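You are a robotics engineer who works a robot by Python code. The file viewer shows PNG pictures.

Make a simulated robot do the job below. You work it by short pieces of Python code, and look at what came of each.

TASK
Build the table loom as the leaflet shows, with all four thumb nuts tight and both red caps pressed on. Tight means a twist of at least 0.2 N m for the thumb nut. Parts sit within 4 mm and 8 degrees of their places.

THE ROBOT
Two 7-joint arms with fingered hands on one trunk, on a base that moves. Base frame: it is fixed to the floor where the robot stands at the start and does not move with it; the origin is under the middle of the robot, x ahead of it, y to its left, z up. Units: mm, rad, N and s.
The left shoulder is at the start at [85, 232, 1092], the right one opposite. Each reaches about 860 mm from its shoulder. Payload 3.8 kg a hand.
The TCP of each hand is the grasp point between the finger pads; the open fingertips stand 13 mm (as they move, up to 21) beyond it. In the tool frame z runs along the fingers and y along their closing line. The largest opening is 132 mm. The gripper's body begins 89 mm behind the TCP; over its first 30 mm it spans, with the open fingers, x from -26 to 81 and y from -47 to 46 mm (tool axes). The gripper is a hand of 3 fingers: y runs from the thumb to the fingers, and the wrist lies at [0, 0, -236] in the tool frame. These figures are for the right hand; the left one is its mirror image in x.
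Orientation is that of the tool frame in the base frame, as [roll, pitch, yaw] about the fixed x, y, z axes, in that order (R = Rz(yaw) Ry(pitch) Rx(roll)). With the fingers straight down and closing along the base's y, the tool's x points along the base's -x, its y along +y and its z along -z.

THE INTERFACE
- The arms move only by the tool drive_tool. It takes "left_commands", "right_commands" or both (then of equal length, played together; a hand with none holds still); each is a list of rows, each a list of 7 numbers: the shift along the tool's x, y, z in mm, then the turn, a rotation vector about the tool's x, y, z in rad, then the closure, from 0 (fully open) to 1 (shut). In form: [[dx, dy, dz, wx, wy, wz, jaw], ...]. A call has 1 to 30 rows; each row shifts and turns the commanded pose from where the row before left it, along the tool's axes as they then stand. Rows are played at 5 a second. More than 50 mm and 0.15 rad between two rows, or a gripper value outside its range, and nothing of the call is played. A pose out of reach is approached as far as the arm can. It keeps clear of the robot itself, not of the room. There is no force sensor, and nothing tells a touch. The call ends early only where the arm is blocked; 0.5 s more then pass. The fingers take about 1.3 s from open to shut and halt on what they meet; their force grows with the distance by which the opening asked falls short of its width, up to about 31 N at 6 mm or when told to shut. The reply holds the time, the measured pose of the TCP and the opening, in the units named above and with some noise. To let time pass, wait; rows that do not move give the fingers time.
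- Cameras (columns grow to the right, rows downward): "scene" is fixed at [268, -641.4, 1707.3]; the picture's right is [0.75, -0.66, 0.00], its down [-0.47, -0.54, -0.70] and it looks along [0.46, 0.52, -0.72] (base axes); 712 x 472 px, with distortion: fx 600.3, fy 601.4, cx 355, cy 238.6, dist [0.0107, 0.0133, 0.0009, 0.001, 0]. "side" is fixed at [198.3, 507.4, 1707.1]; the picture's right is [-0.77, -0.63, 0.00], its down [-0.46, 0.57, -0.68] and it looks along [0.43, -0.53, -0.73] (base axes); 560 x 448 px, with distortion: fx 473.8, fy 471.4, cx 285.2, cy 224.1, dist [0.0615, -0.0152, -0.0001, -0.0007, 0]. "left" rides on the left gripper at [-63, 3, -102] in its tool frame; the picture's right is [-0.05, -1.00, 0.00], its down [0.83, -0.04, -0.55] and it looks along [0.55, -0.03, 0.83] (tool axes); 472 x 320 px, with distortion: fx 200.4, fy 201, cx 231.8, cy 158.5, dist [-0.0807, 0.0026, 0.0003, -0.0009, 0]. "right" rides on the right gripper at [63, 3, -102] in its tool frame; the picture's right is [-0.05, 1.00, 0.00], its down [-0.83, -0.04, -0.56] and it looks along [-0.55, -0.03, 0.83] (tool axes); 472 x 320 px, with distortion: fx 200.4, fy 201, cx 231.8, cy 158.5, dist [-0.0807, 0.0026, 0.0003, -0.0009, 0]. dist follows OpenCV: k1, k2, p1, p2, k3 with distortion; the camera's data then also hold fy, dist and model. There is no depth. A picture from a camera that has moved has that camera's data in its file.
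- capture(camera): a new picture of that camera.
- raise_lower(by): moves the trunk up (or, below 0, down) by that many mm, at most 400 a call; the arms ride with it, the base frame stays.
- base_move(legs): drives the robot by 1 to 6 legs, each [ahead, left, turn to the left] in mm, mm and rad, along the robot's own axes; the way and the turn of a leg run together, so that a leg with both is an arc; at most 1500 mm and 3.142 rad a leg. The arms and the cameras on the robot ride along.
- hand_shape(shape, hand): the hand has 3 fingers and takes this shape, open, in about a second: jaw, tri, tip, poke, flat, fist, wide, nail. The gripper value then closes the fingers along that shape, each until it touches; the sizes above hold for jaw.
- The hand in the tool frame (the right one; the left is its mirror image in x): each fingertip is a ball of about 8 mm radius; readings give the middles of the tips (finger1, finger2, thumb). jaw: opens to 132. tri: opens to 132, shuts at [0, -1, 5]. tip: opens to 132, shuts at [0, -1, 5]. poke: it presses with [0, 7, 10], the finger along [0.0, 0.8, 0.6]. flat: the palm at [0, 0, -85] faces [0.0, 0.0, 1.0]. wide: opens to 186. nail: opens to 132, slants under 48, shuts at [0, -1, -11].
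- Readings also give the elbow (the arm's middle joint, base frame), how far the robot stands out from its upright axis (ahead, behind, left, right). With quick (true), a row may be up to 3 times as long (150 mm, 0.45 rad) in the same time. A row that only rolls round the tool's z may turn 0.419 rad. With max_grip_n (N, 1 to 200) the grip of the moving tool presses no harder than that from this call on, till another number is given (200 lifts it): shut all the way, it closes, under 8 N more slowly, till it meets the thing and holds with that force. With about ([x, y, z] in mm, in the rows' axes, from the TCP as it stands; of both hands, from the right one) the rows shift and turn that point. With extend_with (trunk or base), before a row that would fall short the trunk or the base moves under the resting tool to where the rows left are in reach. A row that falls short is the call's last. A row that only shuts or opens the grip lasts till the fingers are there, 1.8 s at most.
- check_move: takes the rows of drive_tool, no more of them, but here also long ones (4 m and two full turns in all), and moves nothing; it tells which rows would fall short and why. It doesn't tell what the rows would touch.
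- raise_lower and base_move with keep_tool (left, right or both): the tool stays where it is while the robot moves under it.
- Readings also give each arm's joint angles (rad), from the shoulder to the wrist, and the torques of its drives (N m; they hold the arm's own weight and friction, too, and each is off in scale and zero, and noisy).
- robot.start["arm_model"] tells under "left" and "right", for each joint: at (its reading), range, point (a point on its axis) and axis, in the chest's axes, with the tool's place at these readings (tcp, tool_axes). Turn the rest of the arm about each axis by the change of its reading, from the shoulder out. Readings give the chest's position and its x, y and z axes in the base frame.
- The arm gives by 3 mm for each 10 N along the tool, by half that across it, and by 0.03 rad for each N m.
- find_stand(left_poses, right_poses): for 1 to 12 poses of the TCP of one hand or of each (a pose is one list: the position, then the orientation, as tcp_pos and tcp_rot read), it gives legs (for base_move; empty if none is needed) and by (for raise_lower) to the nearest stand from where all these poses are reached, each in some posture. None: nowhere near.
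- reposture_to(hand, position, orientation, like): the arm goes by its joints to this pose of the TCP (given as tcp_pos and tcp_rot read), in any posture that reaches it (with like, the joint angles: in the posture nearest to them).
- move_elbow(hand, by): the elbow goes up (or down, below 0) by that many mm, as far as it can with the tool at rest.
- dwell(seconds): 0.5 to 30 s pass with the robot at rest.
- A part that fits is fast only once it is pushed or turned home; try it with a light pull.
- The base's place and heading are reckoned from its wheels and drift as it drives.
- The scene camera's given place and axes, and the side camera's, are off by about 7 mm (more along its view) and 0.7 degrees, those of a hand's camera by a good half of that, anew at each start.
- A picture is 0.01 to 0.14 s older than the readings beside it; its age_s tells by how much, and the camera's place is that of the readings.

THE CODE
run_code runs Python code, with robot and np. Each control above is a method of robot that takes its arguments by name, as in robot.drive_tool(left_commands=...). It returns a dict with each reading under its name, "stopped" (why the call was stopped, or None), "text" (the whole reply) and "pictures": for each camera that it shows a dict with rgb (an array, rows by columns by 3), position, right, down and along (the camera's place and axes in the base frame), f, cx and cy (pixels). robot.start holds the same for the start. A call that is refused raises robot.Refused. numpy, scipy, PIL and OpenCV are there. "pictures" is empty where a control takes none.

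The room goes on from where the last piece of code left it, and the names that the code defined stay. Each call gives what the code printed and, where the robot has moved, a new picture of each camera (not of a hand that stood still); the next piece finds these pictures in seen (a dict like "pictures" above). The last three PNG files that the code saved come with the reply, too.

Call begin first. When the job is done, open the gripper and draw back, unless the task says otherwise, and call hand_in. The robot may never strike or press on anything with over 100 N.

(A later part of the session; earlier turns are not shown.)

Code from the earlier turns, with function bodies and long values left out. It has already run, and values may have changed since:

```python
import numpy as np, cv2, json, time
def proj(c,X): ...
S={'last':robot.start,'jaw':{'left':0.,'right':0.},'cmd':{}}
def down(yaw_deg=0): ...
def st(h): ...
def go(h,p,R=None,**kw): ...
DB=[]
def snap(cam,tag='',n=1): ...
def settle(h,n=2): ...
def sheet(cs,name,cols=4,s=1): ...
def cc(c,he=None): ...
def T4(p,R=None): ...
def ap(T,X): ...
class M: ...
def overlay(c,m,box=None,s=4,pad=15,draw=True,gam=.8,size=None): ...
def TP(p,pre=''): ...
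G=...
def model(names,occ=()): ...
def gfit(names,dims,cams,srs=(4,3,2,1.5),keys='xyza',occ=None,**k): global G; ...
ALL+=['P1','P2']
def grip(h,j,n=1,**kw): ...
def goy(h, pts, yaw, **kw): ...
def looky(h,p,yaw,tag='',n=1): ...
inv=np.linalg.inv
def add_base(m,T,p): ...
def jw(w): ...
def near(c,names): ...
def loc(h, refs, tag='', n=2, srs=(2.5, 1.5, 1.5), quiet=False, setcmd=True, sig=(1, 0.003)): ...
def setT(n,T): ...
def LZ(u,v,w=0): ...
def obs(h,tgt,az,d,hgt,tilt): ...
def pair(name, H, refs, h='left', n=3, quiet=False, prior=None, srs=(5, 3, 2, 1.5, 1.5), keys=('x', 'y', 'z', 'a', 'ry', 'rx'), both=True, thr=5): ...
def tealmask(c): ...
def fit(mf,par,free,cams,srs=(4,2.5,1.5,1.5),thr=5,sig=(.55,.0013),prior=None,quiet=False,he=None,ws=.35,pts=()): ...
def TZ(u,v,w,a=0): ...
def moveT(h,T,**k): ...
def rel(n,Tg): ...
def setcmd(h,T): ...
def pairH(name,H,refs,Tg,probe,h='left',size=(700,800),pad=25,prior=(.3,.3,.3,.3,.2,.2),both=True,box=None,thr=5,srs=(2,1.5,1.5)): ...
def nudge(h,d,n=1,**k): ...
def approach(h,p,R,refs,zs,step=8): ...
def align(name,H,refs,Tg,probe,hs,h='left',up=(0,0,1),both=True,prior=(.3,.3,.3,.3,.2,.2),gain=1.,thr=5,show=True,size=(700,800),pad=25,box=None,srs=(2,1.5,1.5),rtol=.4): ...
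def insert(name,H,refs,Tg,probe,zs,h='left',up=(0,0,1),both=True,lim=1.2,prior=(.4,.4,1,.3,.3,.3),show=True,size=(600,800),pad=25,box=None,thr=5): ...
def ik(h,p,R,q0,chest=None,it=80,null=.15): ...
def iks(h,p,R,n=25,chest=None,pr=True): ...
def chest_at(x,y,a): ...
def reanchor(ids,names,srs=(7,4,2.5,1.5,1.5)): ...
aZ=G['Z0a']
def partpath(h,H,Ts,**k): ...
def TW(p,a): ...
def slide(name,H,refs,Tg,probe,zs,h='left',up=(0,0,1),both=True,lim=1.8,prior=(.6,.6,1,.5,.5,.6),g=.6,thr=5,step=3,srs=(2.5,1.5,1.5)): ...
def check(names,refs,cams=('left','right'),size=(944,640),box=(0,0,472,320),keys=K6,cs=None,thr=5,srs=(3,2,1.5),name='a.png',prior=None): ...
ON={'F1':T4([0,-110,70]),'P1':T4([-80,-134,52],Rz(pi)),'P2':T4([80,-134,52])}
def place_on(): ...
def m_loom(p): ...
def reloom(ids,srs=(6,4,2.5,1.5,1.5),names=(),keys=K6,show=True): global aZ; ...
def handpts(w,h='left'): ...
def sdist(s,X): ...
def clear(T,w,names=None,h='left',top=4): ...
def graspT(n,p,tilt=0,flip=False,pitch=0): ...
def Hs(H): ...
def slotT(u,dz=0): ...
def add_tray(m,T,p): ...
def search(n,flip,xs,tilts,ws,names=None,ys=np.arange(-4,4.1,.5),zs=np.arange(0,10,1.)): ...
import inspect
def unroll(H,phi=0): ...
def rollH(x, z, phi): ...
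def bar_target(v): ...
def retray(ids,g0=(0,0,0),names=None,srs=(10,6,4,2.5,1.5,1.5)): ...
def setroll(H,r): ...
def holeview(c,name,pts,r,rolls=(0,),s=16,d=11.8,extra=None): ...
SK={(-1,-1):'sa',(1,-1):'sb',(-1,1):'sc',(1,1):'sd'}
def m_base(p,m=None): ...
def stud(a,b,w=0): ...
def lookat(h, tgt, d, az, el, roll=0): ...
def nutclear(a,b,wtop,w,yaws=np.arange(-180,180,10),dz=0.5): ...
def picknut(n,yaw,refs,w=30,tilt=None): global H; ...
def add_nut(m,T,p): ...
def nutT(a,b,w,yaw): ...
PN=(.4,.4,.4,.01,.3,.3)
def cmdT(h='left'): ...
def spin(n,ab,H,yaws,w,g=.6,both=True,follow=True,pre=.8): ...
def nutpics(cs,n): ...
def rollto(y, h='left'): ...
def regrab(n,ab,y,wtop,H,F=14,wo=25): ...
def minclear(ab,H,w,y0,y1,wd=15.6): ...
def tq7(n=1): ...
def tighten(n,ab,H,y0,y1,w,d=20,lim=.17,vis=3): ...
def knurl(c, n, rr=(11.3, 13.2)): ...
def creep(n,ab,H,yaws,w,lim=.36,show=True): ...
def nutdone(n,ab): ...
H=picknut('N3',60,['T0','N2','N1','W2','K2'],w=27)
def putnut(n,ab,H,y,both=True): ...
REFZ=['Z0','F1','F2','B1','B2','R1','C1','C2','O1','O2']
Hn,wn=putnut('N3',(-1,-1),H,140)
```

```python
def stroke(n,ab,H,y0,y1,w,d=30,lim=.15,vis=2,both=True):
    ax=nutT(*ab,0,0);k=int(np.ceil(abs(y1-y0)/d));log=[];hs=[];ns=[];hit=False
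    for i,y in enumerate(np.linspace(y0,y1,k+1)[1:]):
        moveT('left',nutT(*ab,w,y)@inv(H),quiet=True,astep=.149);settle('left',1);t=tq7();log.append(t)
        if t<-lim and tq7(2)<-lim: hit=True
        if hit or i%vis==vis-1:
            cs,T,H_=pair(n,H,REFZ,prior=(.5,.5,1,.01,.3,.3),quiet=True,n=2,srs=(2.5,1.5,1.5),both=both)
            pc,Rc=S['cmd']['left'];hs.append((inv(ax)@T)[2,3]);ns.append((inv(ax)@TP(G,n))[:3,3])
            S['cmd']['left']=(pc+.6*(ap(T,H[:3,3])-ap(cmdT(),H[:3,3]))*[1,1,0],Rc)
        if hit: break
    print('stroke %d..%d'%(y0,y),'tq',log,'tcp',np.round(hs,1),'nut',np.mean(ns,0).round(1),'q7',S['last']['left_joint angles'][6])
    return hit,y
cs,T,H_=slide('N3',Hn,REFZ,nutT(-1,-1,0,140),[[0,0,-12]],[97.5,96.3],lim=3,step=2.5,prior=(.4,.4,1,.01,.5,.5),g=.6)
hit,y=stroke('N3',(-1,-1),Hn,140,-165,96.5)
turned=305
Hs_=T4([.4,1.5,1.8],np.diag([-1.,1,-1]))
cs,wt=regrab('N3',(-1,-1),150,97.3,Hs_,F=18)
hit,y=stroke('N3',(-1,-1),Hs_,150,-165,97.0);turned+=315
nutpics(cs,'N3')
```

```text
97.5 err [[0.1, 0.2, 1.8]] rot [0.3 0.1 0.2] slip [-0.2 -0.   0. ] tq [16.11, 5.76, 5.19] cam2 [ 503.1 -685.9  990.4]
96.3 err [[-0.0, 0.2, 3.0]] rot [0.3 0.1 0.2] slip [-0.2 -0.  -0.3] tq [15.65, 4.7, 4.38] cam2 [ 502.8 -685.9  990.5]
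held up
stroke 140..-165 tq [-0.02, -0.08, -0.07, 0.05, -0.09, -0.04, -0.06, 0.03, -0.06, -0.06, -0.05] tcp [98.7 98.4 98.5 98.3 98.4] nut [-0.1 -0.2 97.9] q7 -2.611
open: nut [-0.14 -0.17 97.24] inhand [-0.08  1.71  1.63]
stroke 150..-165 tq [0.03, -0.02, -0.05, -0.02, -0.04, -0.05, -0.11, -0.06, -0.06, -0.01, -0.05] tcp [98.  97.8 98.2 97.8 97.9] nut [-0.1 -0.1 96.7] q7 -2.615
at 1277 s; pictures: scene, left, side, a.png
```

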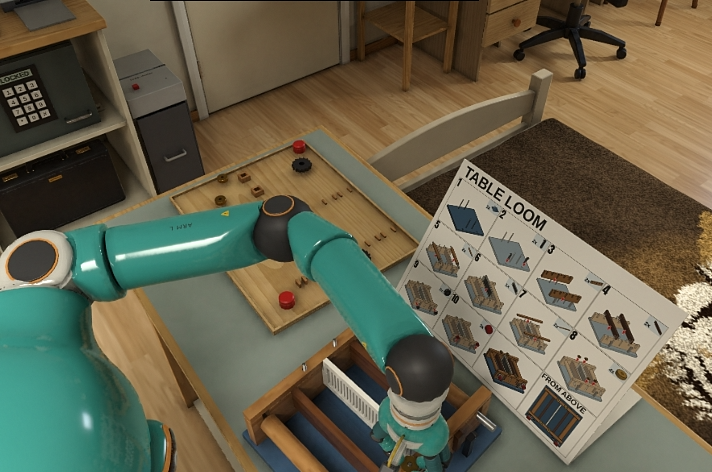

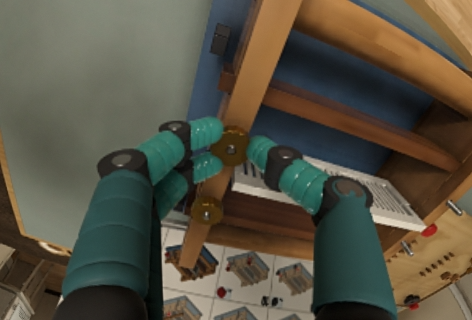

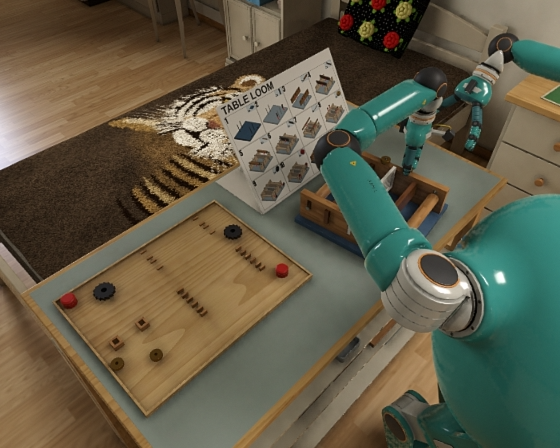

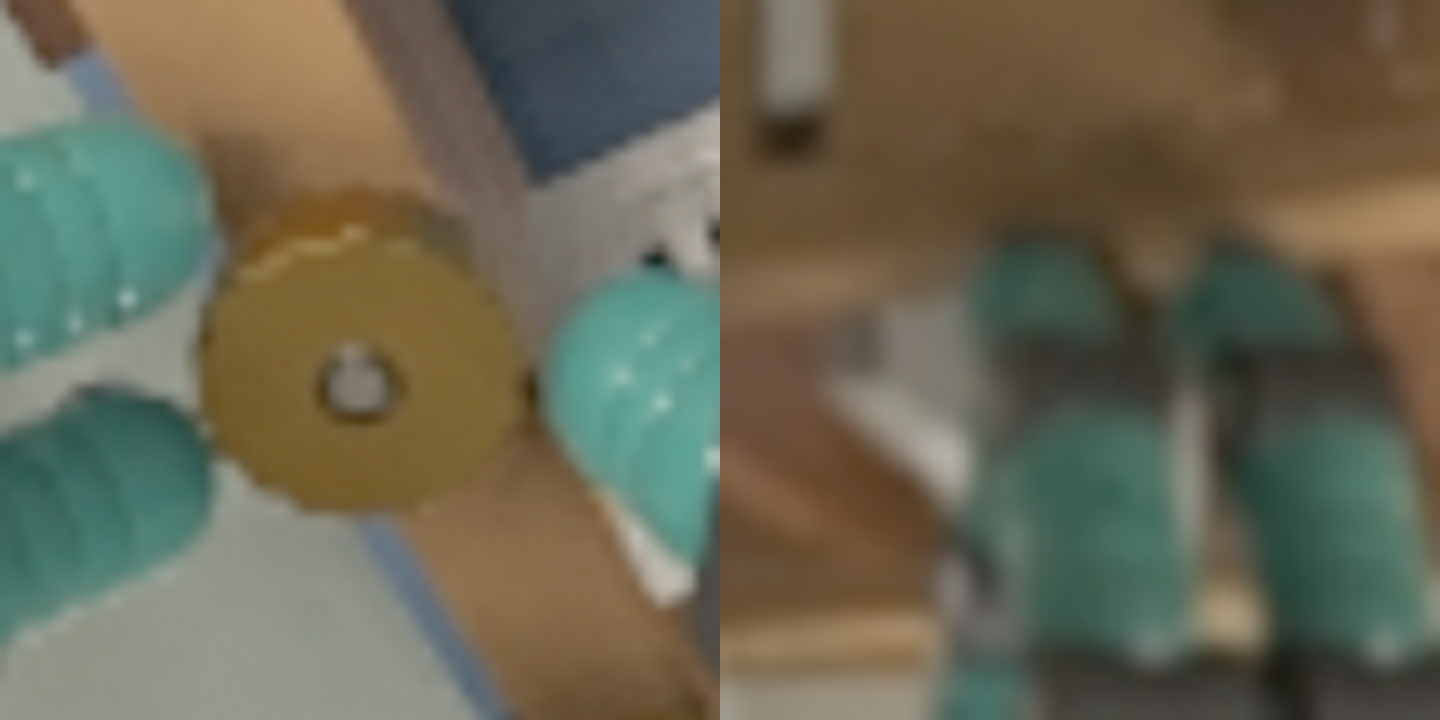

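```python
def rundown(n,ab,full,part,turned,both=True,maxn=7):
    for i in range(maxn):
        wn=max(94.3,98.2-turned/360)
        rng=full if wn>95.9 else part
        tcp=98.9 if wn>95.9 else max(96.9,wn+2.2)
        Hk=T4([.4,1.5,tcp-wn],np.diag([-1.,1,-1]))
        cs,wt=regrab(n,ab,rng[0],wn,Hk,F=18 if wn>95 else 24)
        hit,y=stroke(n,ab,Hk,rng[0],rng[1],wn-.15,d=30 if wn>95 else 22,both=both);turned+=rng[0]-y
        print('turned',turned)
        if hit: break
    return hit,y,turned,Hk,wn
hit,y,turned,Hk,wn=rundown('N3',(-1,-1),(150,-165),(150,-5),turned)
```

```text
open: nut [-0.16 -0.06 96.99] inhand [-0.08  1.86  1.85]
stroke 150..-165 tq [-0.04, -0.06, -0.06, -0.05, -0.03, -0.07, -0.09, -0.06, -0.04, -0.04, -0.04] tcp [98.5 98.1 98.6 98.2 97.9] nut [-0.2 -0.2 96.1] q7 -2.616
turned 935.0
open: nut [-0.09 -0.08 96.25] inhand [1.05 2.   1.81]
stroke 150..-5 tq [-0.08, -0.04, -0.07, -0.06, -0.03, -0.01] tcp [97.5 97.  98. ] nut [ 0.  -0.2 96. ] q7 0.162
turned 1090.0
open: nut [-0.07 -0.23 95.53] inhand [0.14 1.69 2.26]
stroke 150..-5 tq [-0.03, -0.02, -0.03, -0.05, -0.06, 0.0] tcp [97.1 97.  97.7] nut [-0.  -0.1 95.7] q7 0.159
turned 1245.0
open: nut [-0.13 -0.13 95.25] inhand [0.29 1.86 1.2 ]
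stroke 150..-5 tq [-0.04, -0.06, -0.04, -0.03, -0.05, -0.06, -0.05, -0.08] tcp [95.8 95.9 95.7 96. ] nut [-0.2 -0.3 94.4] q7 0.164
turned 1400.0
open: nut [ 0.01 -0.1  94.66] inhand [0.63 1.94 1.78]
stroke 150..-5 tq [0.02, -0.04, -0.05, -0.08, -0.05, -0.09, -0.14, -0.15] tcp [96.  95.7 95.8 96.3] nut [-0.3 -0.6 93.7] q7 0.169
turned 1555.0
open: nut [-0.08 -0.22 94.43] inhand [0.46 1.66 2.41]
stroke 150..111 tq [-0.1, -0.17] tcp [96.7] nut [ 0.6 -0.8 93.4] q7 2.175
turned 1593.75
at 1387 s; pictures: scene, left, side
```

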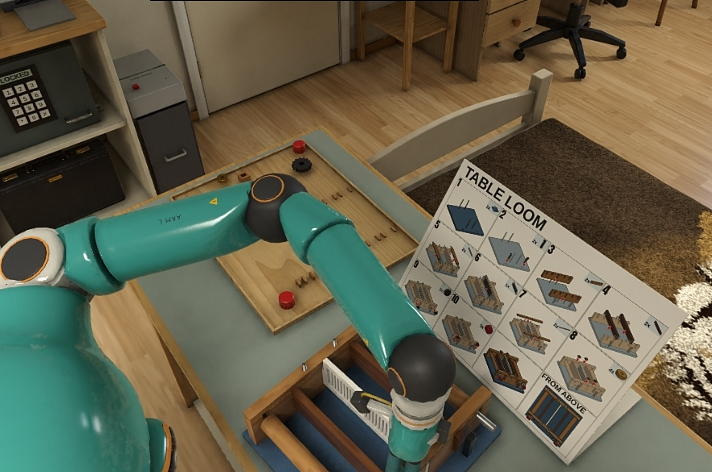

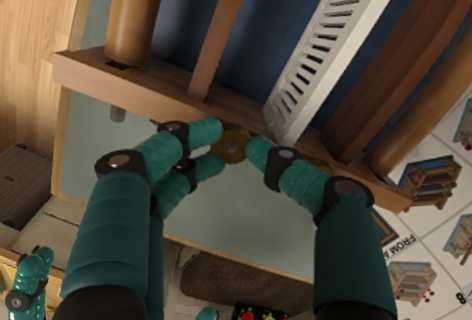

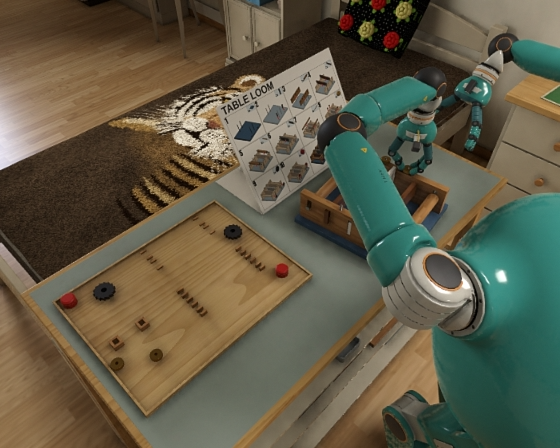

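```python
grip('left',1,1,max_grip_n=31)
y,t=creep('N3',(-1,-1),Hk,list(range(100,-6,-10)),wn-.15,lim=.33)
```

```text
100 tq -0.3 -0.20 lag 0.20 inhand [0.1 2.  3.1] tcp w 96.7 clear [(1.5, 'C2', 'finger')] [15.5, 12.8, -15.1]
90 tq -0.24 -0.29 lag 0.34 inhand [0.1 1.8 3.5] tcp w 96.8 clear [(1.6, 'C2', 'finger')] [15.5, 12.8, -15.1]
80 tq -0.35 -0.32 lag 0.38 inhand [0.1 1.8 3.5] tcp w 96.6 clear [(1.6, 'C2', 'thumb')] [15.9, 12.8, -15.1]
70 tq -0.39 -0.33 lag 0.56 inhand [0.2 1.8 3.4] tcp w 96.5 clear [(1.4, 'C2', 'finger')] [14.8, 12.8, -15.1]
60 tq -0.4 -0.35 lag 0.54 inhand [0.  1.7 3.3] tcp w 96.6 clear [(1.4, 'C2', 'finger')] [14.8, 12.8, -15.1]
at 1394 s; pictures: scene, left, side, a.png
```

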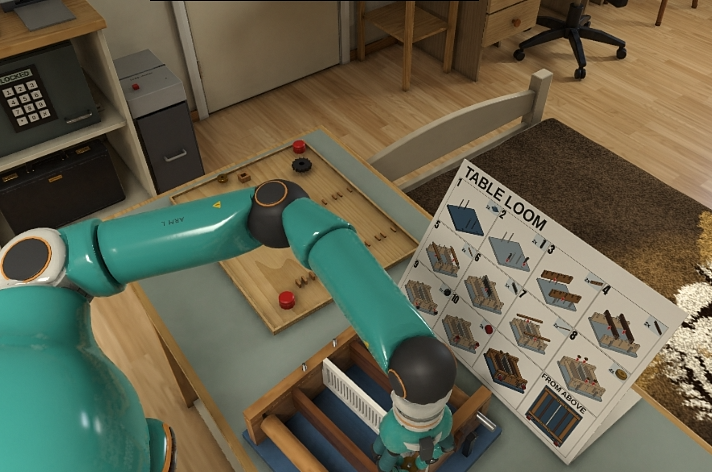

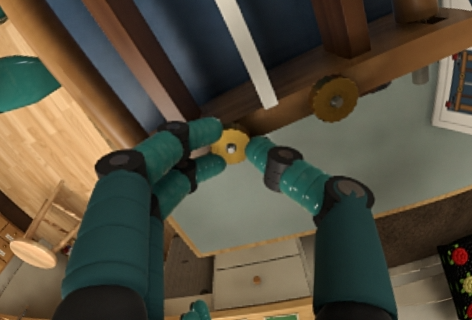

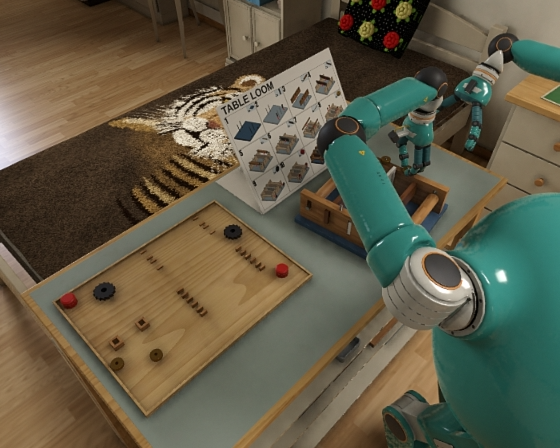

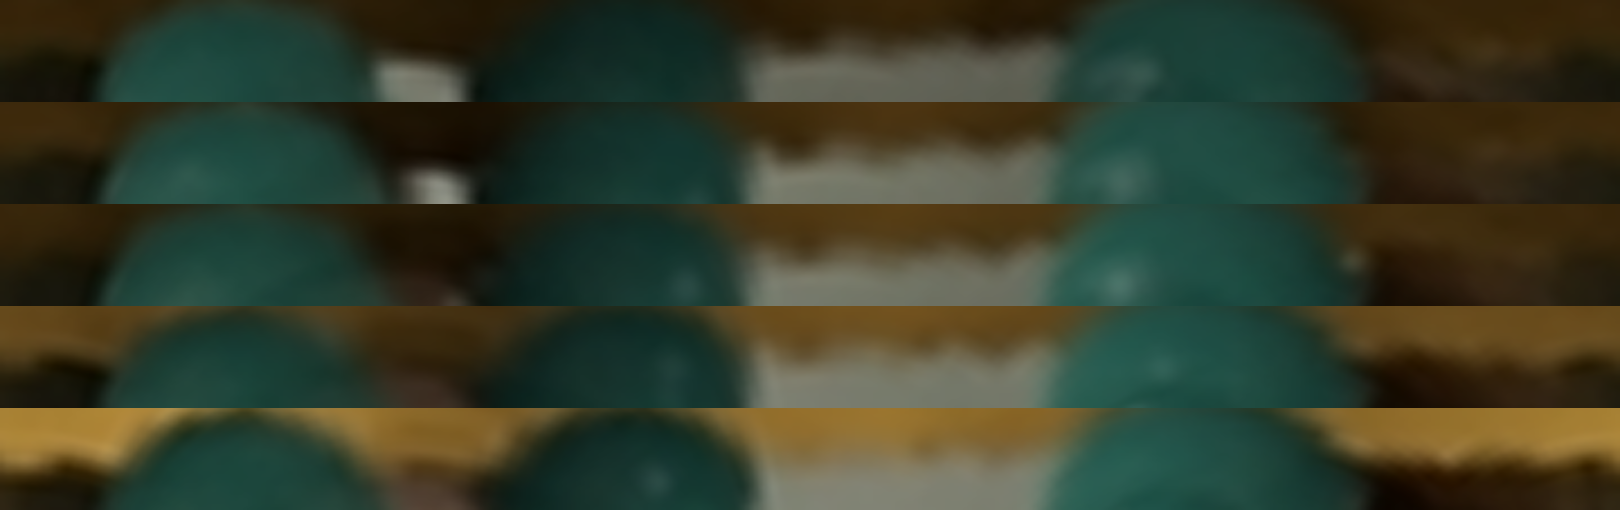

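```python
nutdone('N3',(-1,-1))
TRAY=['T0','N1','N2','W1','W2','K1','K2']
goy('left',[[620,-300,975],[690,-80,975],[710,250,920]],60)
H=picknut('N2',60,['T0','N1','W2','K2'],w=27)
Hn,wn=putnut('N2',(1,1),H,135,both=False);st('left')
```

```text
left pos [708.6 251.1 920. ] err [-1.4  1.1 -0. ] [-0.   -0.24  0.31] w 24.2 q [ 1.78  2.1  -1.47  1.68 -1.26  1.45 -0.18] t 1400.8
[(0.9, 'floor', ''), (2.4, 'N2', 'thumb'), (3.1, 'N2', 'finger'), (41.5, 'T0', 'finger')]
left pos [700.  304.2 866.1] err [-0.85  1.1  -0.08] [-0.   -0.24  0.31] w 26.5 q [ 1.69  2.12 -1.61  1.6  -1.21  1.25 -0.35] t 1401.6
25 off [ 0.23 -0.09  1.22] [ 0.02  0.39 -0.06]
13 off [-0.01  0.11 -0.81] [-0.01 -0.28 -0.  ]
4 off [ 0.23  0.6  -0.35] [ 0.05 -0.31 -0.04]
left pos [701.3 302.1 821.1] err [ 0.45 -1.   -0.08] [-0.03 -0.29 -0.09] w 26.5 q [ 1.62  2.07 -1.67  1.6  -1.2   1.12 -0.36] t 1406.2
 | med 0.23 [204]
vis [700.79 303.44 820.62] -cmd [-0.07  0.34 -0.56] [ 0.04 -0.32 -0.05] -meas [-0.41  1.44 -0.28]
[0.26 1.08 0.83 0.26 0.19 0.05]
left pos [701.3 302.  820.9] err [ 0.45 -1.1  -0.28] [-0.03 -0.29 -0.09] w 17.4 q [ 1.62  2.07 -1.68  1.6  -1.2   1.11 -0.36] t 1408.3
[[-11.7, 16.2, 4.7], [11.6, 15.9, 4.7], [0.4, -16.2, 3.7]]
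N2x=697.73(0.20) N2y=304.10(0.32) N2z=844.30(0.52) N2a=60.04(0.01) N2ry=0.03(1.22) N2rx=-0.23(1.66) | med 0.24 [269]
[0.42 2.36 0.51 0.03 0.16 0.04]
left pos [ 600.1 -208.3  969.6] err [-5.11 -0.81  0.6 ] [-0.12 -0.35 -0.07] w 15.6 q [ 2.16  1.11 -1.27  1.97 -1.26  1.63  2.54] t 1414.3
in hand [0.51 2.77 0.44] at [  2.82   3.08 139.03]
sdu=0.64(0.27) sdv=-0.59(0.26) | med 0.16 [29]
stud was 0.12760413381982932 -0.5202962662169757
124 err [[-0.68, -1.35, -0.6]] rot [ 0.12  0.22 -0.31]
118 err [[-0.07, 0.43, 0.33]] rot [ 0.12  0.23 -0.32]
113 err [[-0.22, 0.38, -0.11]] rot [ 0.08  0.24 -0.34]
110.5 err [[0.0, 0.3, -0.2]] rot [ 0.1  0.3 -0.3] slip [-0.1  0.  -0.3] tq [13.86, 3.0, 5.53] cam2 [ 557.7 -165.1 1032. ]
108 err [[0.0, 0.3, 0.0]] rot [ 0.1  0.3 -0.3] slip [-0.1 -0.  -0.3] tq [14.18, 3.19, 5.6] cam2 [ 557.8 -165.1 1029.8]
105 err [[0.1, 0.4, 0.0]] rot [ 0.   0.3 -0.3] slip [-0.1 -0.1 -0.3] tq [14.26, 3.59, 5.34] cam2 [ 557.6 -165.2 1026.8]
102 err [[-0.0, -0.6, -0.3]] rot [ 0.1  0.2 -0.4] slip [-0.1 -0.1 -0.2] tq [14.49, 3.75, 5.65] cam2 [ 558.4 -164.5 1023.5]
99.5 err [[-0.1, -0.4, 0.9]] rot [ 0.1  0.2 -0.3] slip [ 0.  -0.  -0.5] tq [14.32, 3.49, 5.46] cam2 [ 558.2 -164.6 1022. ]
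nut [ -0.04  -0.4  100.43] in hand [ 0.52  2.73 -0.06]
left pos [ 607.7 -204.3  919.7] err [0.54 0.7  0.75] [-0.22 -0.19 -0.3 ] w 15.0 q [ 2.09  1.12 -1.34  2.   -1.34  1.54  2.53] t 1423.8
at 1424 s; pictures: scene, left, side, a.png
```

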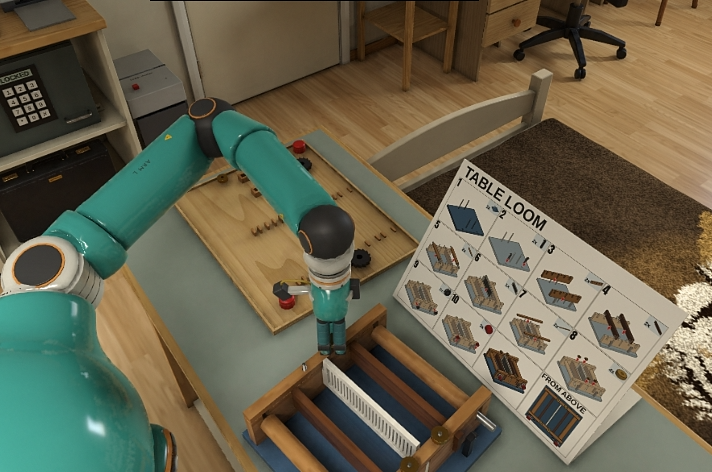

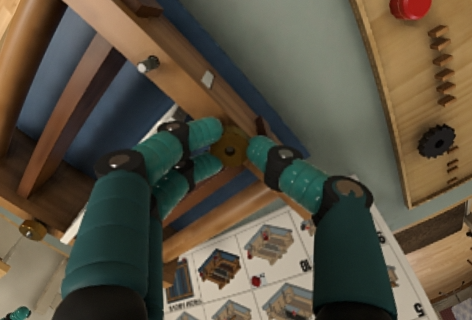

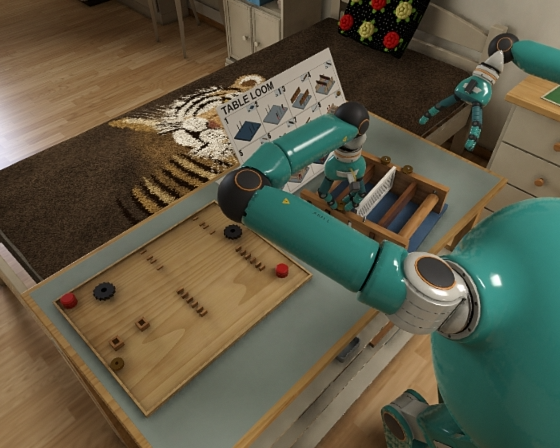

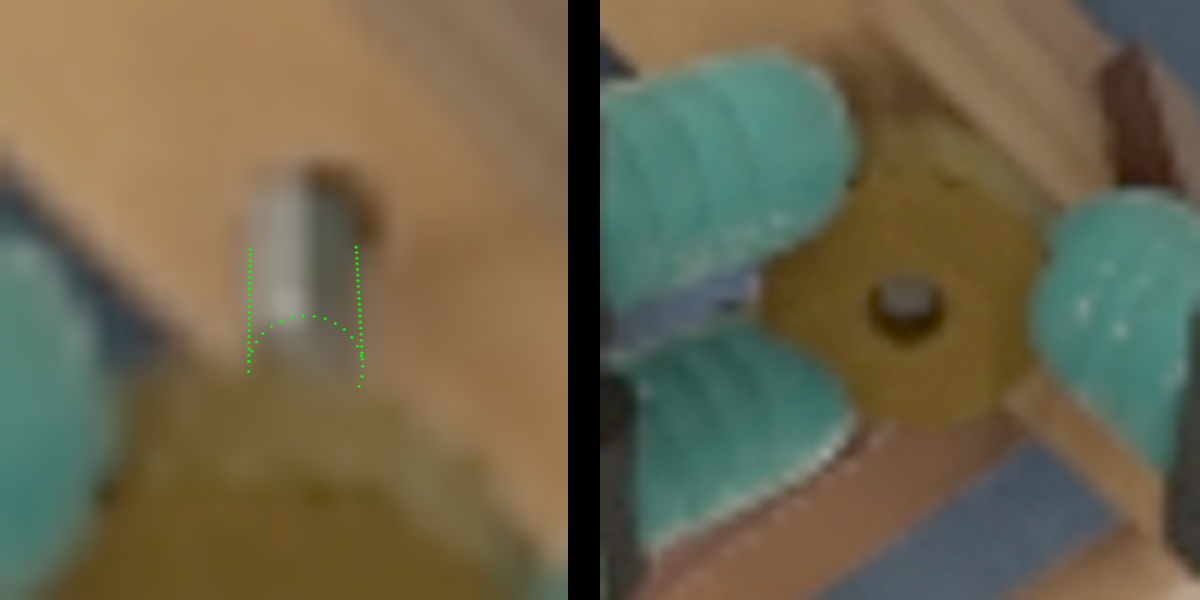

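```python
cs,T,H_=slide('N2',Hn,REFZ,nutT(1,1,0,135),[[0,0,-12]],[97.8,96.9],lim=3,step=2.5,prior=(.4,.4,1,.01,.5,.5),g=.6,both=False)
hit,y=stroke('N2',(1,1),Hn,135,-170,97.0,both=False);turned=305
print([ (y,clear(nutT(1,1,97,y)@inv(Hs_),25,names=['R1','C1'],top=1)[0][0]) for y in range(30,160,10)])
src=inspect.getsource(regrab).replace("F=14,wo=25","F=14,wo=25,both=True").replace("n=3,srs=(2.5,1.5,1.5))","n=3,srs=(2.5,1.5,1.5),both=both)");exec(src)
def rundown(n,ab,full,part,turned,both=True,maxn=7):
    for i in range(maxn):
        wn=max(94.3,98.2-turned/360)
        rng=full if wn>95.9 else part
        tcp=99.0 if wn>95.9 else max(97.1,wn+2.2)
        Hk=T4([.4,1.5,tcp-wn],np.diag([-1.,1,-1]))
        cs,wt=regrab(n,ab,rng[0],wn,Hk,F=18 if wn>95 else 24,both=both)
        hit,y=stroke(n,ab,Hk,rng[0],rng[1],wn-.15,d=30 if wn>95 else 22,both=both);turned+=rng[0]-y
        print('turned',turned)
        if hit: break
    return hit,y,turned,Hk,wn
hit,y,turned,Hk,wn=rundown('N2',(1,1),(115,-170),(45,-170),turned,both=False,maxn=2)
```

```text
97.8 err [[0.5, -0.0, 0.8]] rot [ 0.1  0.3 -0.3] slip [-0.1 -0.1 -0.4] tq [13.15, 3.2, 4.93] cam2 [ 557.5 -164.4 1020.3]
96.9 err [[0.5, 0.0, 0.9]] rot [ 0.1  0.2 -0.3] slip [-0.  -0.1  0.1] tq [12.75, 3.03, 4.59] cam2 [ 557.5 -164.6 1020. ]
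stroke 135..-170 tq [-0.06, 0.0, -0.06, -0.05, -0.05, -0.06, 0.04, -0.03, -0.08, -0.06, -0.04] tcp [96.9 96.8 97.  96.9 96.7] nut [-0.3  0.2 97.1] q7 -2.749
[(30, 3.3), (40, 3.3), (50, 3.3), (60, 3.3), (70, 3.0), (80, 0.9), (90, 0.4), (100, 2.0), (110, 3.3), (120, 3.3), (130, 1.5), (140, 0.0), (150, 1.0)]
open: nut [ 0.1   0.21 96.91] inhand [0.23 2.14 2.22]
stroke 115..-170 tq [-0.08, -0.05, 0.0, -0.1, -0.07, -0.08, -0.06, -0.06, -0.07, -0.01] tcp [98.3 98.5 98.7 98.  98.4] nut [-0.2  0.3 96.7] q7 -2.754
turned 590.0
open: nut [-0.06  0.12 96.33] inhand [1.22 2.04 2.51]
stroke 115..-170 tq [-0.02, -0.06, -0.08, -0.03, -0.02, -0.08, 0.0, -0.05, -0.02, -0.05] tcp [98.5 98.7 98.9 98.2 98.2] nut [-0.3  0.2 96.1] q7 -2.754
turned 875.0
at 1490 s; pictures: scene, left, side
```

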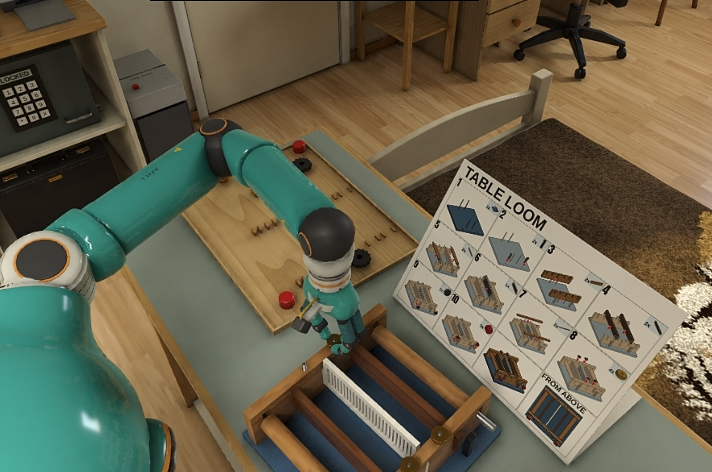

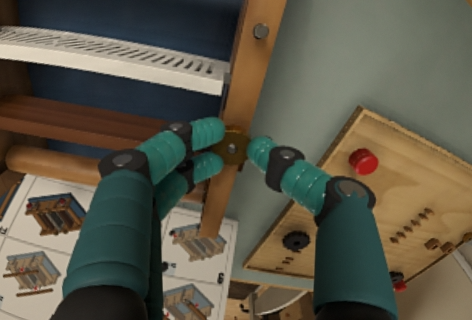

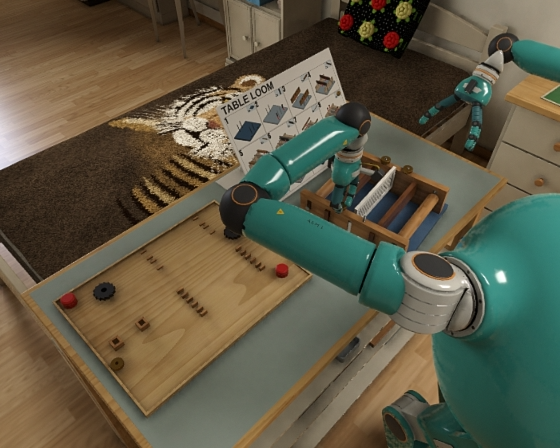

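```python
hit,y,turned,Hk,wn=rundown('N2',(1,1),(115,-170),(45,-170),turned,both=False,maxn=5)
def finish(n,ab,Hk,wn,y,rng,both=False):
    for rep in range(3):
        grip('left',1,1,max_grip_n=31)
        ys=list(np.arange(int(y)-10,rng[1]-1,-10))
        if len(ys):
            y,t=creep(n,ab,Hk,ys,wn-.15,lim=.33)
            if t<-.33: return True
        regrab(n,ab,rng[0],wn,Hk,F=24,both=both);y=rng[0]
    return False
if hit: print(finish('N2',(1,1),Hk,wn,y,(45,-170)))
```

```text
open: nut [-0.23  0.07 96.29] inhand [0.2  1.82 2.39]
stroke 45..-170 tq [-0.03, -0.07, -0.11, -0.1, -0.04, -0.05, -0.06, -0.03] tcp [98.4 98.  97.7 97.4] nut [-0.3  0.4 95.4] q7 -2.756
turned 1090.0
open: nut [-0.1   0.   95.83] inhand [-0.33  1.29  1.74]
stroke 45..-170 tq [-0.01, -0.05, -0.04, -0.04, -0.03, -0.02, -0.06, -0.01] tcp [97.8 97.4 96.8 97.1] nut [-0.2  0.4 95. ] q7 -2.754
turned 1305.0
open: nut [-0.26  0.05 95.19] inhand [0.58 1.94 1.52]
stroke 45..-170 tq [-0.07, 0.01, -0.07, -0.05, -0.04, -0.06, -0.04, -0.09, -0.12, -0.13] tcp [96.4 95.8 96.1 96.  95.7] nut [-0.3  0.3 94.9] q7 -2.754
turned 1520.0
open: nut [-0.27  0.11 94.75] inhand [0.88 1.39 2.94]
stroke 45..23 tq [-0.19] tcp [100.9] nut [ 0.1  0.6 96.2] q7 0.597
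turned 1541.5
13 tq -0.26 -0.26 lag 0.19 inhand [0.1 1.2 3.6] tcp w 101.5 clear [(5.9, 'C1', 'finger')] [12.1, 12.7, -7.8]
3 tq -0.32 -0.24 lag 0.25 inhand [0.8 1.4 1.9] tcp w 101.5 clear [(6.3, 'C1', 'finger')] [12.1, 12.7, -7.8]
-7 tq -0.3 -0.25 lag 0.12 inhand [-0.3  1.3  4.2] tcp w 101.8 clear [(6.5, 'C1', 'finger')] [12.1, 12.7, -7.8]
-17 tq -0.32 -0.29 lag 0.30 inhand [-0.2  1.2  4. ] tcp w 101.5 clear [(6.1, 'C1', 'finger')] [12.1, 12.7, -7.8]
-27 tq -0.35 -0.33 lag 0.44 inhand [-0.4  1.2  4.5] tcp w 101.5 clear [(6.0, 'C1', 'finger')] [12.1, 12.7, -9.5]
-37 tq -0.36 -0.36 lag 0.21 inhand [-0.3  1.1  4.4] tcp w 101.5 clear [(6.1, 'C1', 'finger')] [12.1, 12.7, -9.5]
True
at 1571 s; pictures: scene, left, side, a.png
```

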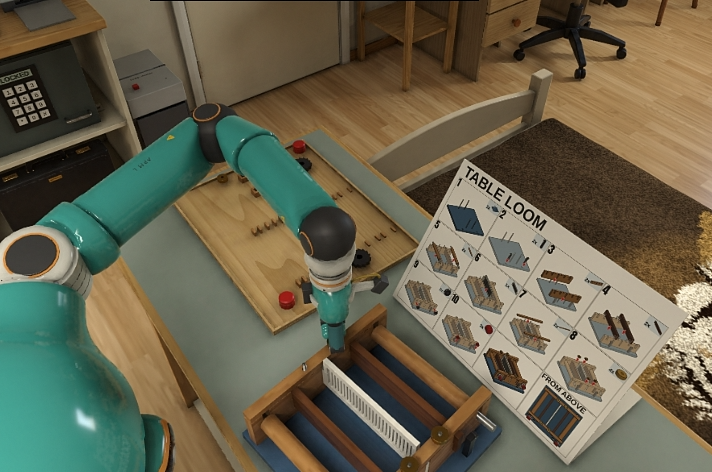

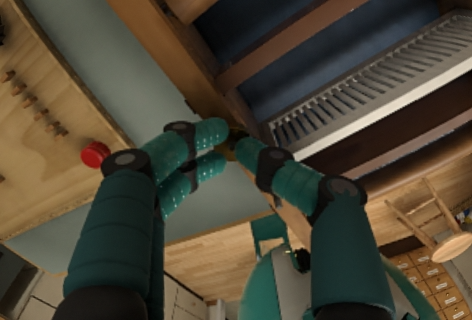

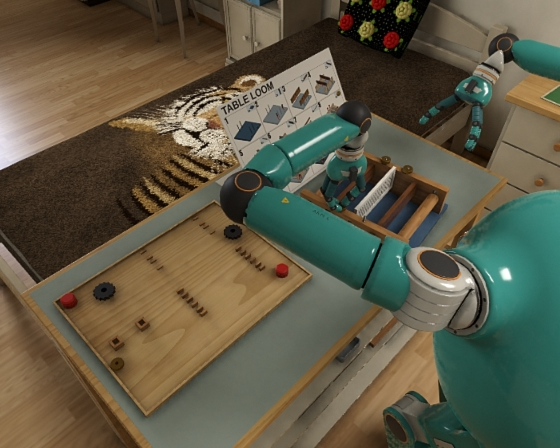

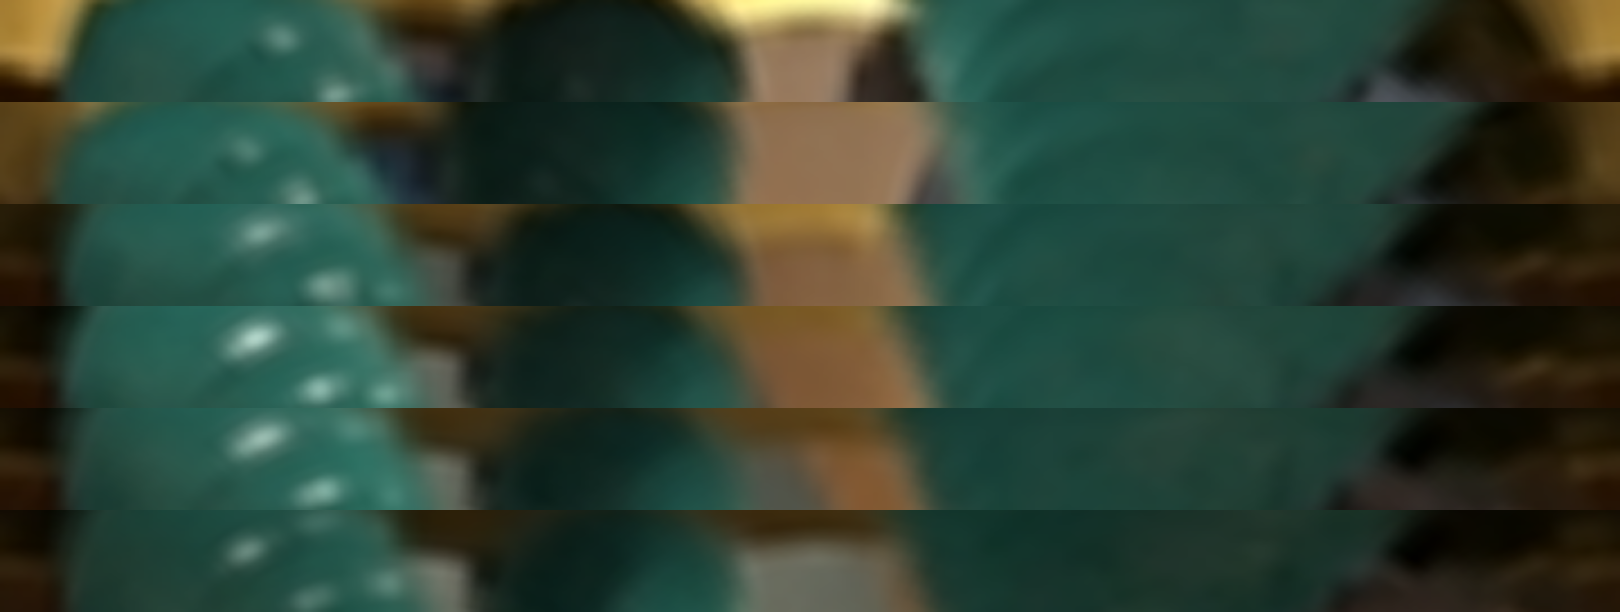

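```python
grip('left',jw(25),1,max_grip_n=12);settle('left',1)
Hk=T4([.4,1.5,2.0],np.diag([-1.,1,-1]))
cs,wt=regrab('N2',(1,1),20,94.3,Hk,F=24,both=False)
print(S['last']['left_fingertips']);grip('left',1,1,max_grip_n=31)
y,t=creep('N2',(1,1),Hk,list(range(14,-50,-6)),94.2,lim=.33)
```

```text
open: nut [-0.19  0.11 94.93] inhand [0.83 1.72 1.39]
[[-11.7, 15.6, 5.1], [12.2, 15.9, 5.4], [-0.2, -16.2, 4.9]]
14 tq -0.11 -0.11 lag -0.02 inhand [0.8 2.3 1. ] tcp w 95.8 clear [(0.3, 'C1', 'finger')] [15.1, 14.9, -15.0]
8 tq -0.27 -0.26 lag 0.36 inhand [0.6 2.3 1.4] tcp w 95.6 clear [(0.1, 'C1', 'finger')] [15.1, 15.5, -15.0]
2 tq -0.37 -0.36 lag 0.47 inhand [0.5 2.  1.8] tcp w 95.9 clear [(0.7, 'C1', 'finger')] [15.1, 13.8, -15.0]
at 1584 s; pictures: scene, left, side, a.png
```

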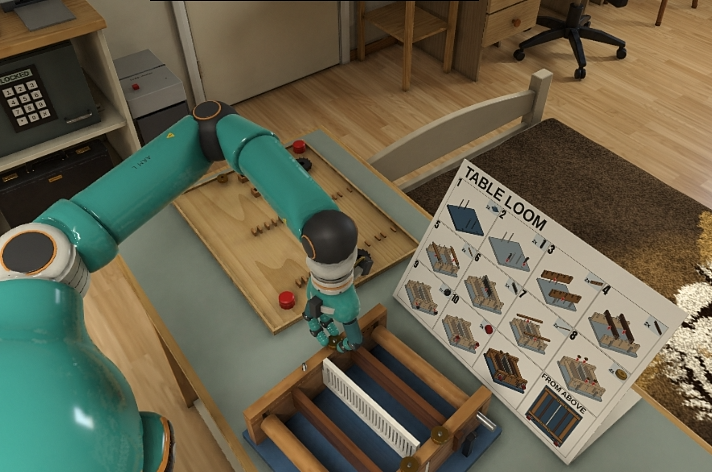

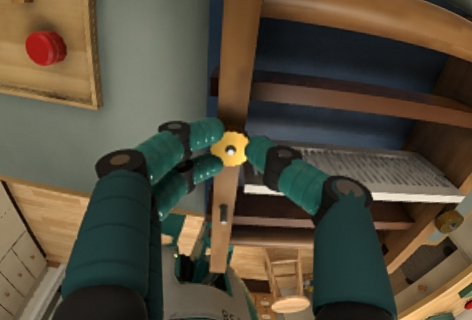

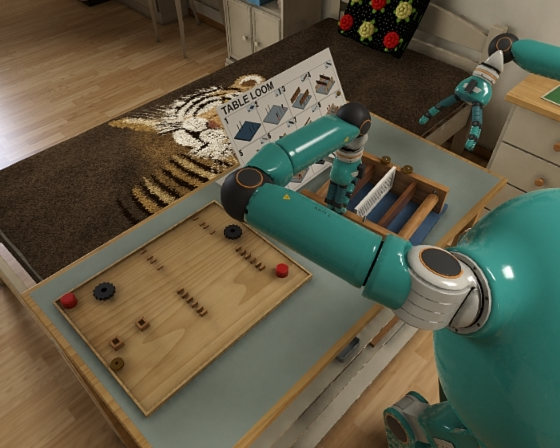

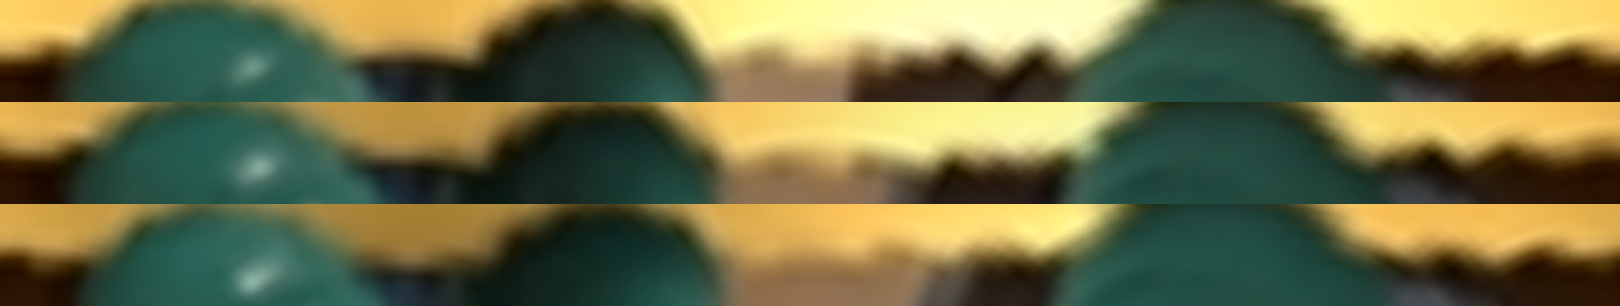

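```python
nutdone('N2',(1,1))
goy('left',[[660,-130,975],[700,50,965],[745,330,900]],60)
ids=[looky('left',[745,335,880],60,'n1',2),looky('left',[735,350,875],10,'n1',2)]
cs=gfit(['N1','T0'],[],[cc(DB[i]) for i in ids],keys='xy',srs=(3,2,1.5))
E=inv(TP(G,'T0'))@TP(G,'N1');print('centre to rim',G['ta']-G['tt']-E[0,3])
for yaw in range(-60,220,10):
    b=max((clear(TW(TP(G,'N1')[:3,3],yaw)@T4([dx,dy,1.8],down(0)),24,names=['T0','N1'],top=1)[0],dx,dy) for dx in(-1,0,1) for dy in(-2,-1.3,0))
    print(yaw,b,end=' | ')
sheet([overlay(c,model(['T0','N1'])(G),box=(0,0,472,320),size=(944,640)) for c in cs],'a.png',2)
```

```text
left pos [744.3 329.8 902.3] err [-0.7 -0.2  2.3] [-0.12 -0.1   0.08] w 25.4 q [ 1.61  1.99 -1.46  1.31 -1.19  1.4  -0.49] t 1589.6
N1x=744.58(0.43) N1y=364.10(0.41) T0x=777.39(0.53) T0y=150.53(0.41) | med 0.22 [249, 131]
centre to rim 18.430964317930886
-60 ((-3.4, 'T0', 'finger'), 1, 0) | -50 ((-3.4, 'T0', 'finger'), 1, 0) | -40 ((-3.4, 'T0', 'finger'), 1, 0) | -30 ((-3.4, 'T0', 'finger'), 1, 0) | -20 ((-3.4, 'T0', 'finger'), 1, 0) | -10 ((-3.4, 'T0', 'finger'), 1, 0) | 0 ((-3.4, 'T0', 'finger'), 1, 0) | 10 ((-3.4, 'T0', 'finger'), 1, 0) | 20 ((-3.4, 'T0', 'finger'), 1, 0) | 30 ((-3.4, 'T0', 'finger'), 1, 0) | 40 ((-3.4, 'T0', 'finger'), 1, 0) | 50 ((-3.4, 'T0', 'finger'), 1, 0) | 60 ((-3.3, 'T0', 'finger'), -1, -2) | 70 ((-2.4, 'T0', 'finger'), -1, -2) | 80 ((-0.4, 'T0', 'finger'), -1, -2) | 90 ((1.3, 'N1', 'finger'), 0, -2) | 100 ((1.3, 'N1', 'finger'), 0, -2) | 110 ((1.2, 'T0', 'thumb'), 0, -2) | 120 ((-0.3, 'N1', 'thumb'), -1, 0) | 130 ((-2.0, 'T0', 'thumb'), -1, 0) | 140 ((-3.2, 'T0', 'thumb'), -1, 0) | 150 ((-3.4, 'T0', 'thumb'), 1, 0) | 160 ((-3.4, 'T0', 'thumb'), 1, 0) | 170 ((-3.4, 'T0', 'thumb'), 1, 0) | 180 ((-3.4, 'T0', 'thumb'), 1, 0) | 190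 ((-3.4, 'T0', 'thumb'), 1, 0) | 200 ((-3.4, 'T0', 'thumb'), 1, 0) | 210 ((-3.1, 'T0', 'thumb'), 1, 0) |
at 1593 s; pictures: scene, left, side, a.png
```

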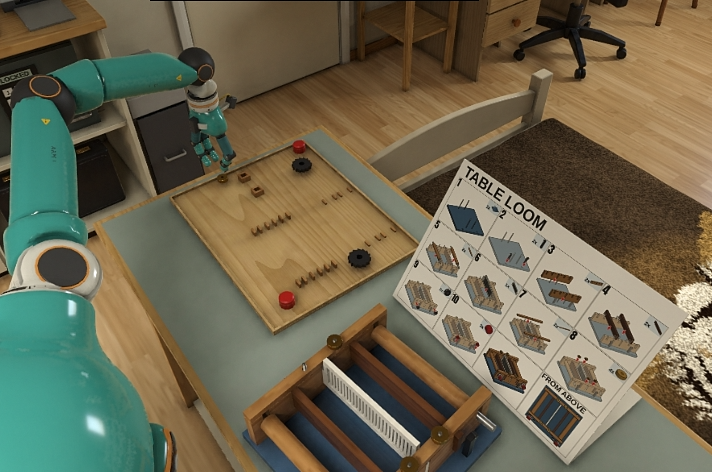

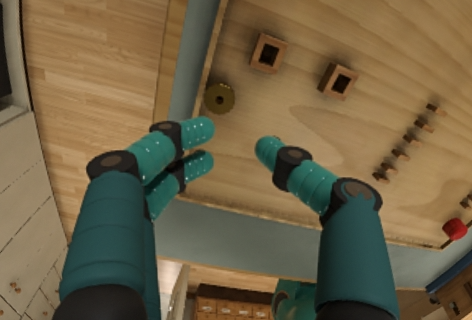

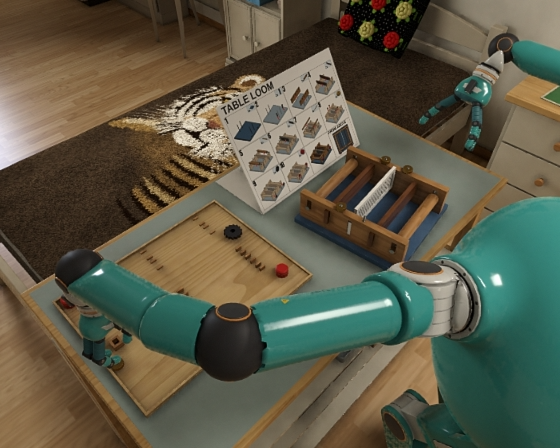

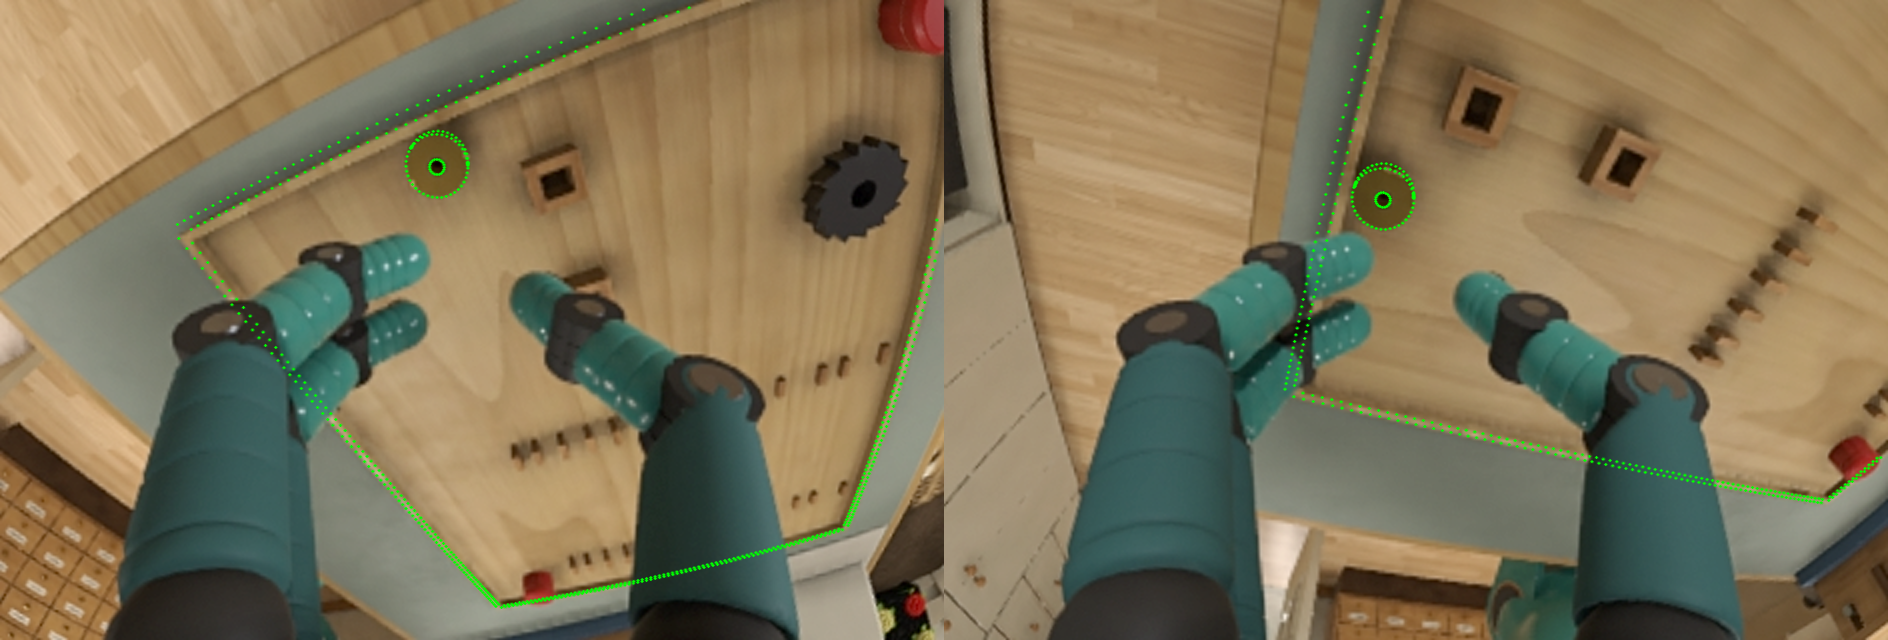

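```python
Tt0=TP(G,'T0');setT('T0',Tt0@T4([-2.3,0,0]));G['ta']=230.3
old=[c['id'] for c in DB if c['tag']=='tray' and c['id']>560]
cs=gfit(['T0'],['ta','tb'],[cc(DB[i]) for i in ids+old],keys='xya',srs=(2,1.5,1.5))
cs=gfit(['N1'],[],cs[:2],keys='xy',srs=(2,1.5,1.5))
E=inv(TP(G,'T0'))@TP(G,'N1');print('centre to rim',G['ta']-G['tt']-E[0,3])
yw=G['T0a']-90
Tt=TW(TP(G,'N1')[:3,3],yw)@T4([0,-1.3,7.6],down(0));print(clear(Tt,30))
REFT=['T0','N1','K2']
goy('left',[Tt[:3,3]+[0,0,35]],yw,jaw=jw(30))
c,T=approach('left',Tt[:3,3],Tt[:3,:3],REFT,[25,13,4],step=8)
go('left',Tt[:3,3],Tt[:3,:3],step=3);settle('left',1)
c0,T=loc('left',REFT,setcmd=False)
d=TP(G,'T0')[:3,:3]@np.array([-19,0,0.])
nudge('left',d,10);settle('left',1);st('left')
nudge('left',-d/19*3+[0,0,15],3);settle('left',1)
setT('N1',T4(d*.68)@TP(G,'N1'))
cs=check(['N1'],['T0','K2'],cs=[{**cc(snap('left','',2)),'sig':(1,.002)}],keys=('x','y'),srs=(6,4,2.5,1.5))
E=inv(TP(G,'T0'))@TP(G,'N1');print('centre to rim',G['ta']-G['tt']-E[0,3])
```

```text
T0x=777.69(0.31) T0y=148.09(0.37) T0a=84.51(0.04) ta=230.71(0.28) tb=181.29(0.23) | med 0.15 [209, 90, 102, 124, 177, 136]
N1x=745.02(0.44) N1y=364.41(0.43) | med 0.31 [42, 42]
centre to rim 13.771917649419777
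[(2.9, 'T0', 'finger'), (4.4, 'N1', 'thumb'), (4.7, 'N1', 'finger'), (7.1, 'floor', '')]
left pos [743.8 363.3 863.5] err [-1.1   0.18  1.06] [0.06 0.22 0.02] w 30.3 q [ 1.5   1.97 -1.48  1.2  -1.11  1.31 -1.76] t 1593.8
25 off [ 0.01  0.68 -1.24] [0.08 0.18 0.24]
13 off [-0.05 -0.02  0.28] [0.15 0.15 0.23]
4 off [ 0.4  -0.91 -0.31] [0.13 0.08 0.17]
left pos [745.5 362.8 828.1] err [ 0.6  -0.32  0.66] [0.11 0.22 0.13] w 30.3 q [ 1.45  1.93 -1.52  1.2  -1.07  1.22 -1.77] t 1597.9
 | med 0.3 [119]
vis [744.76 363.34 827.21] -cmd [-0.14  0.22 -0.23] [0.19 0.09 0.09] -meas [-0.74  0.64 -0.79]
left pos [743.  345.3 828.7] err [-0.08  1.1   1.26] [0.06 0.22 0.19] w 30.3 q [ 1.45  1.95 -1.5   1.28 -1.1   1.21 -1.7 ] t 1600.7
N1 on base [194.95 664.6    0.84] [-3.2  0.   0. ]
centre to rim 24.23078554982851
at 1602 s; pictures: scene, left, side, a.png
```

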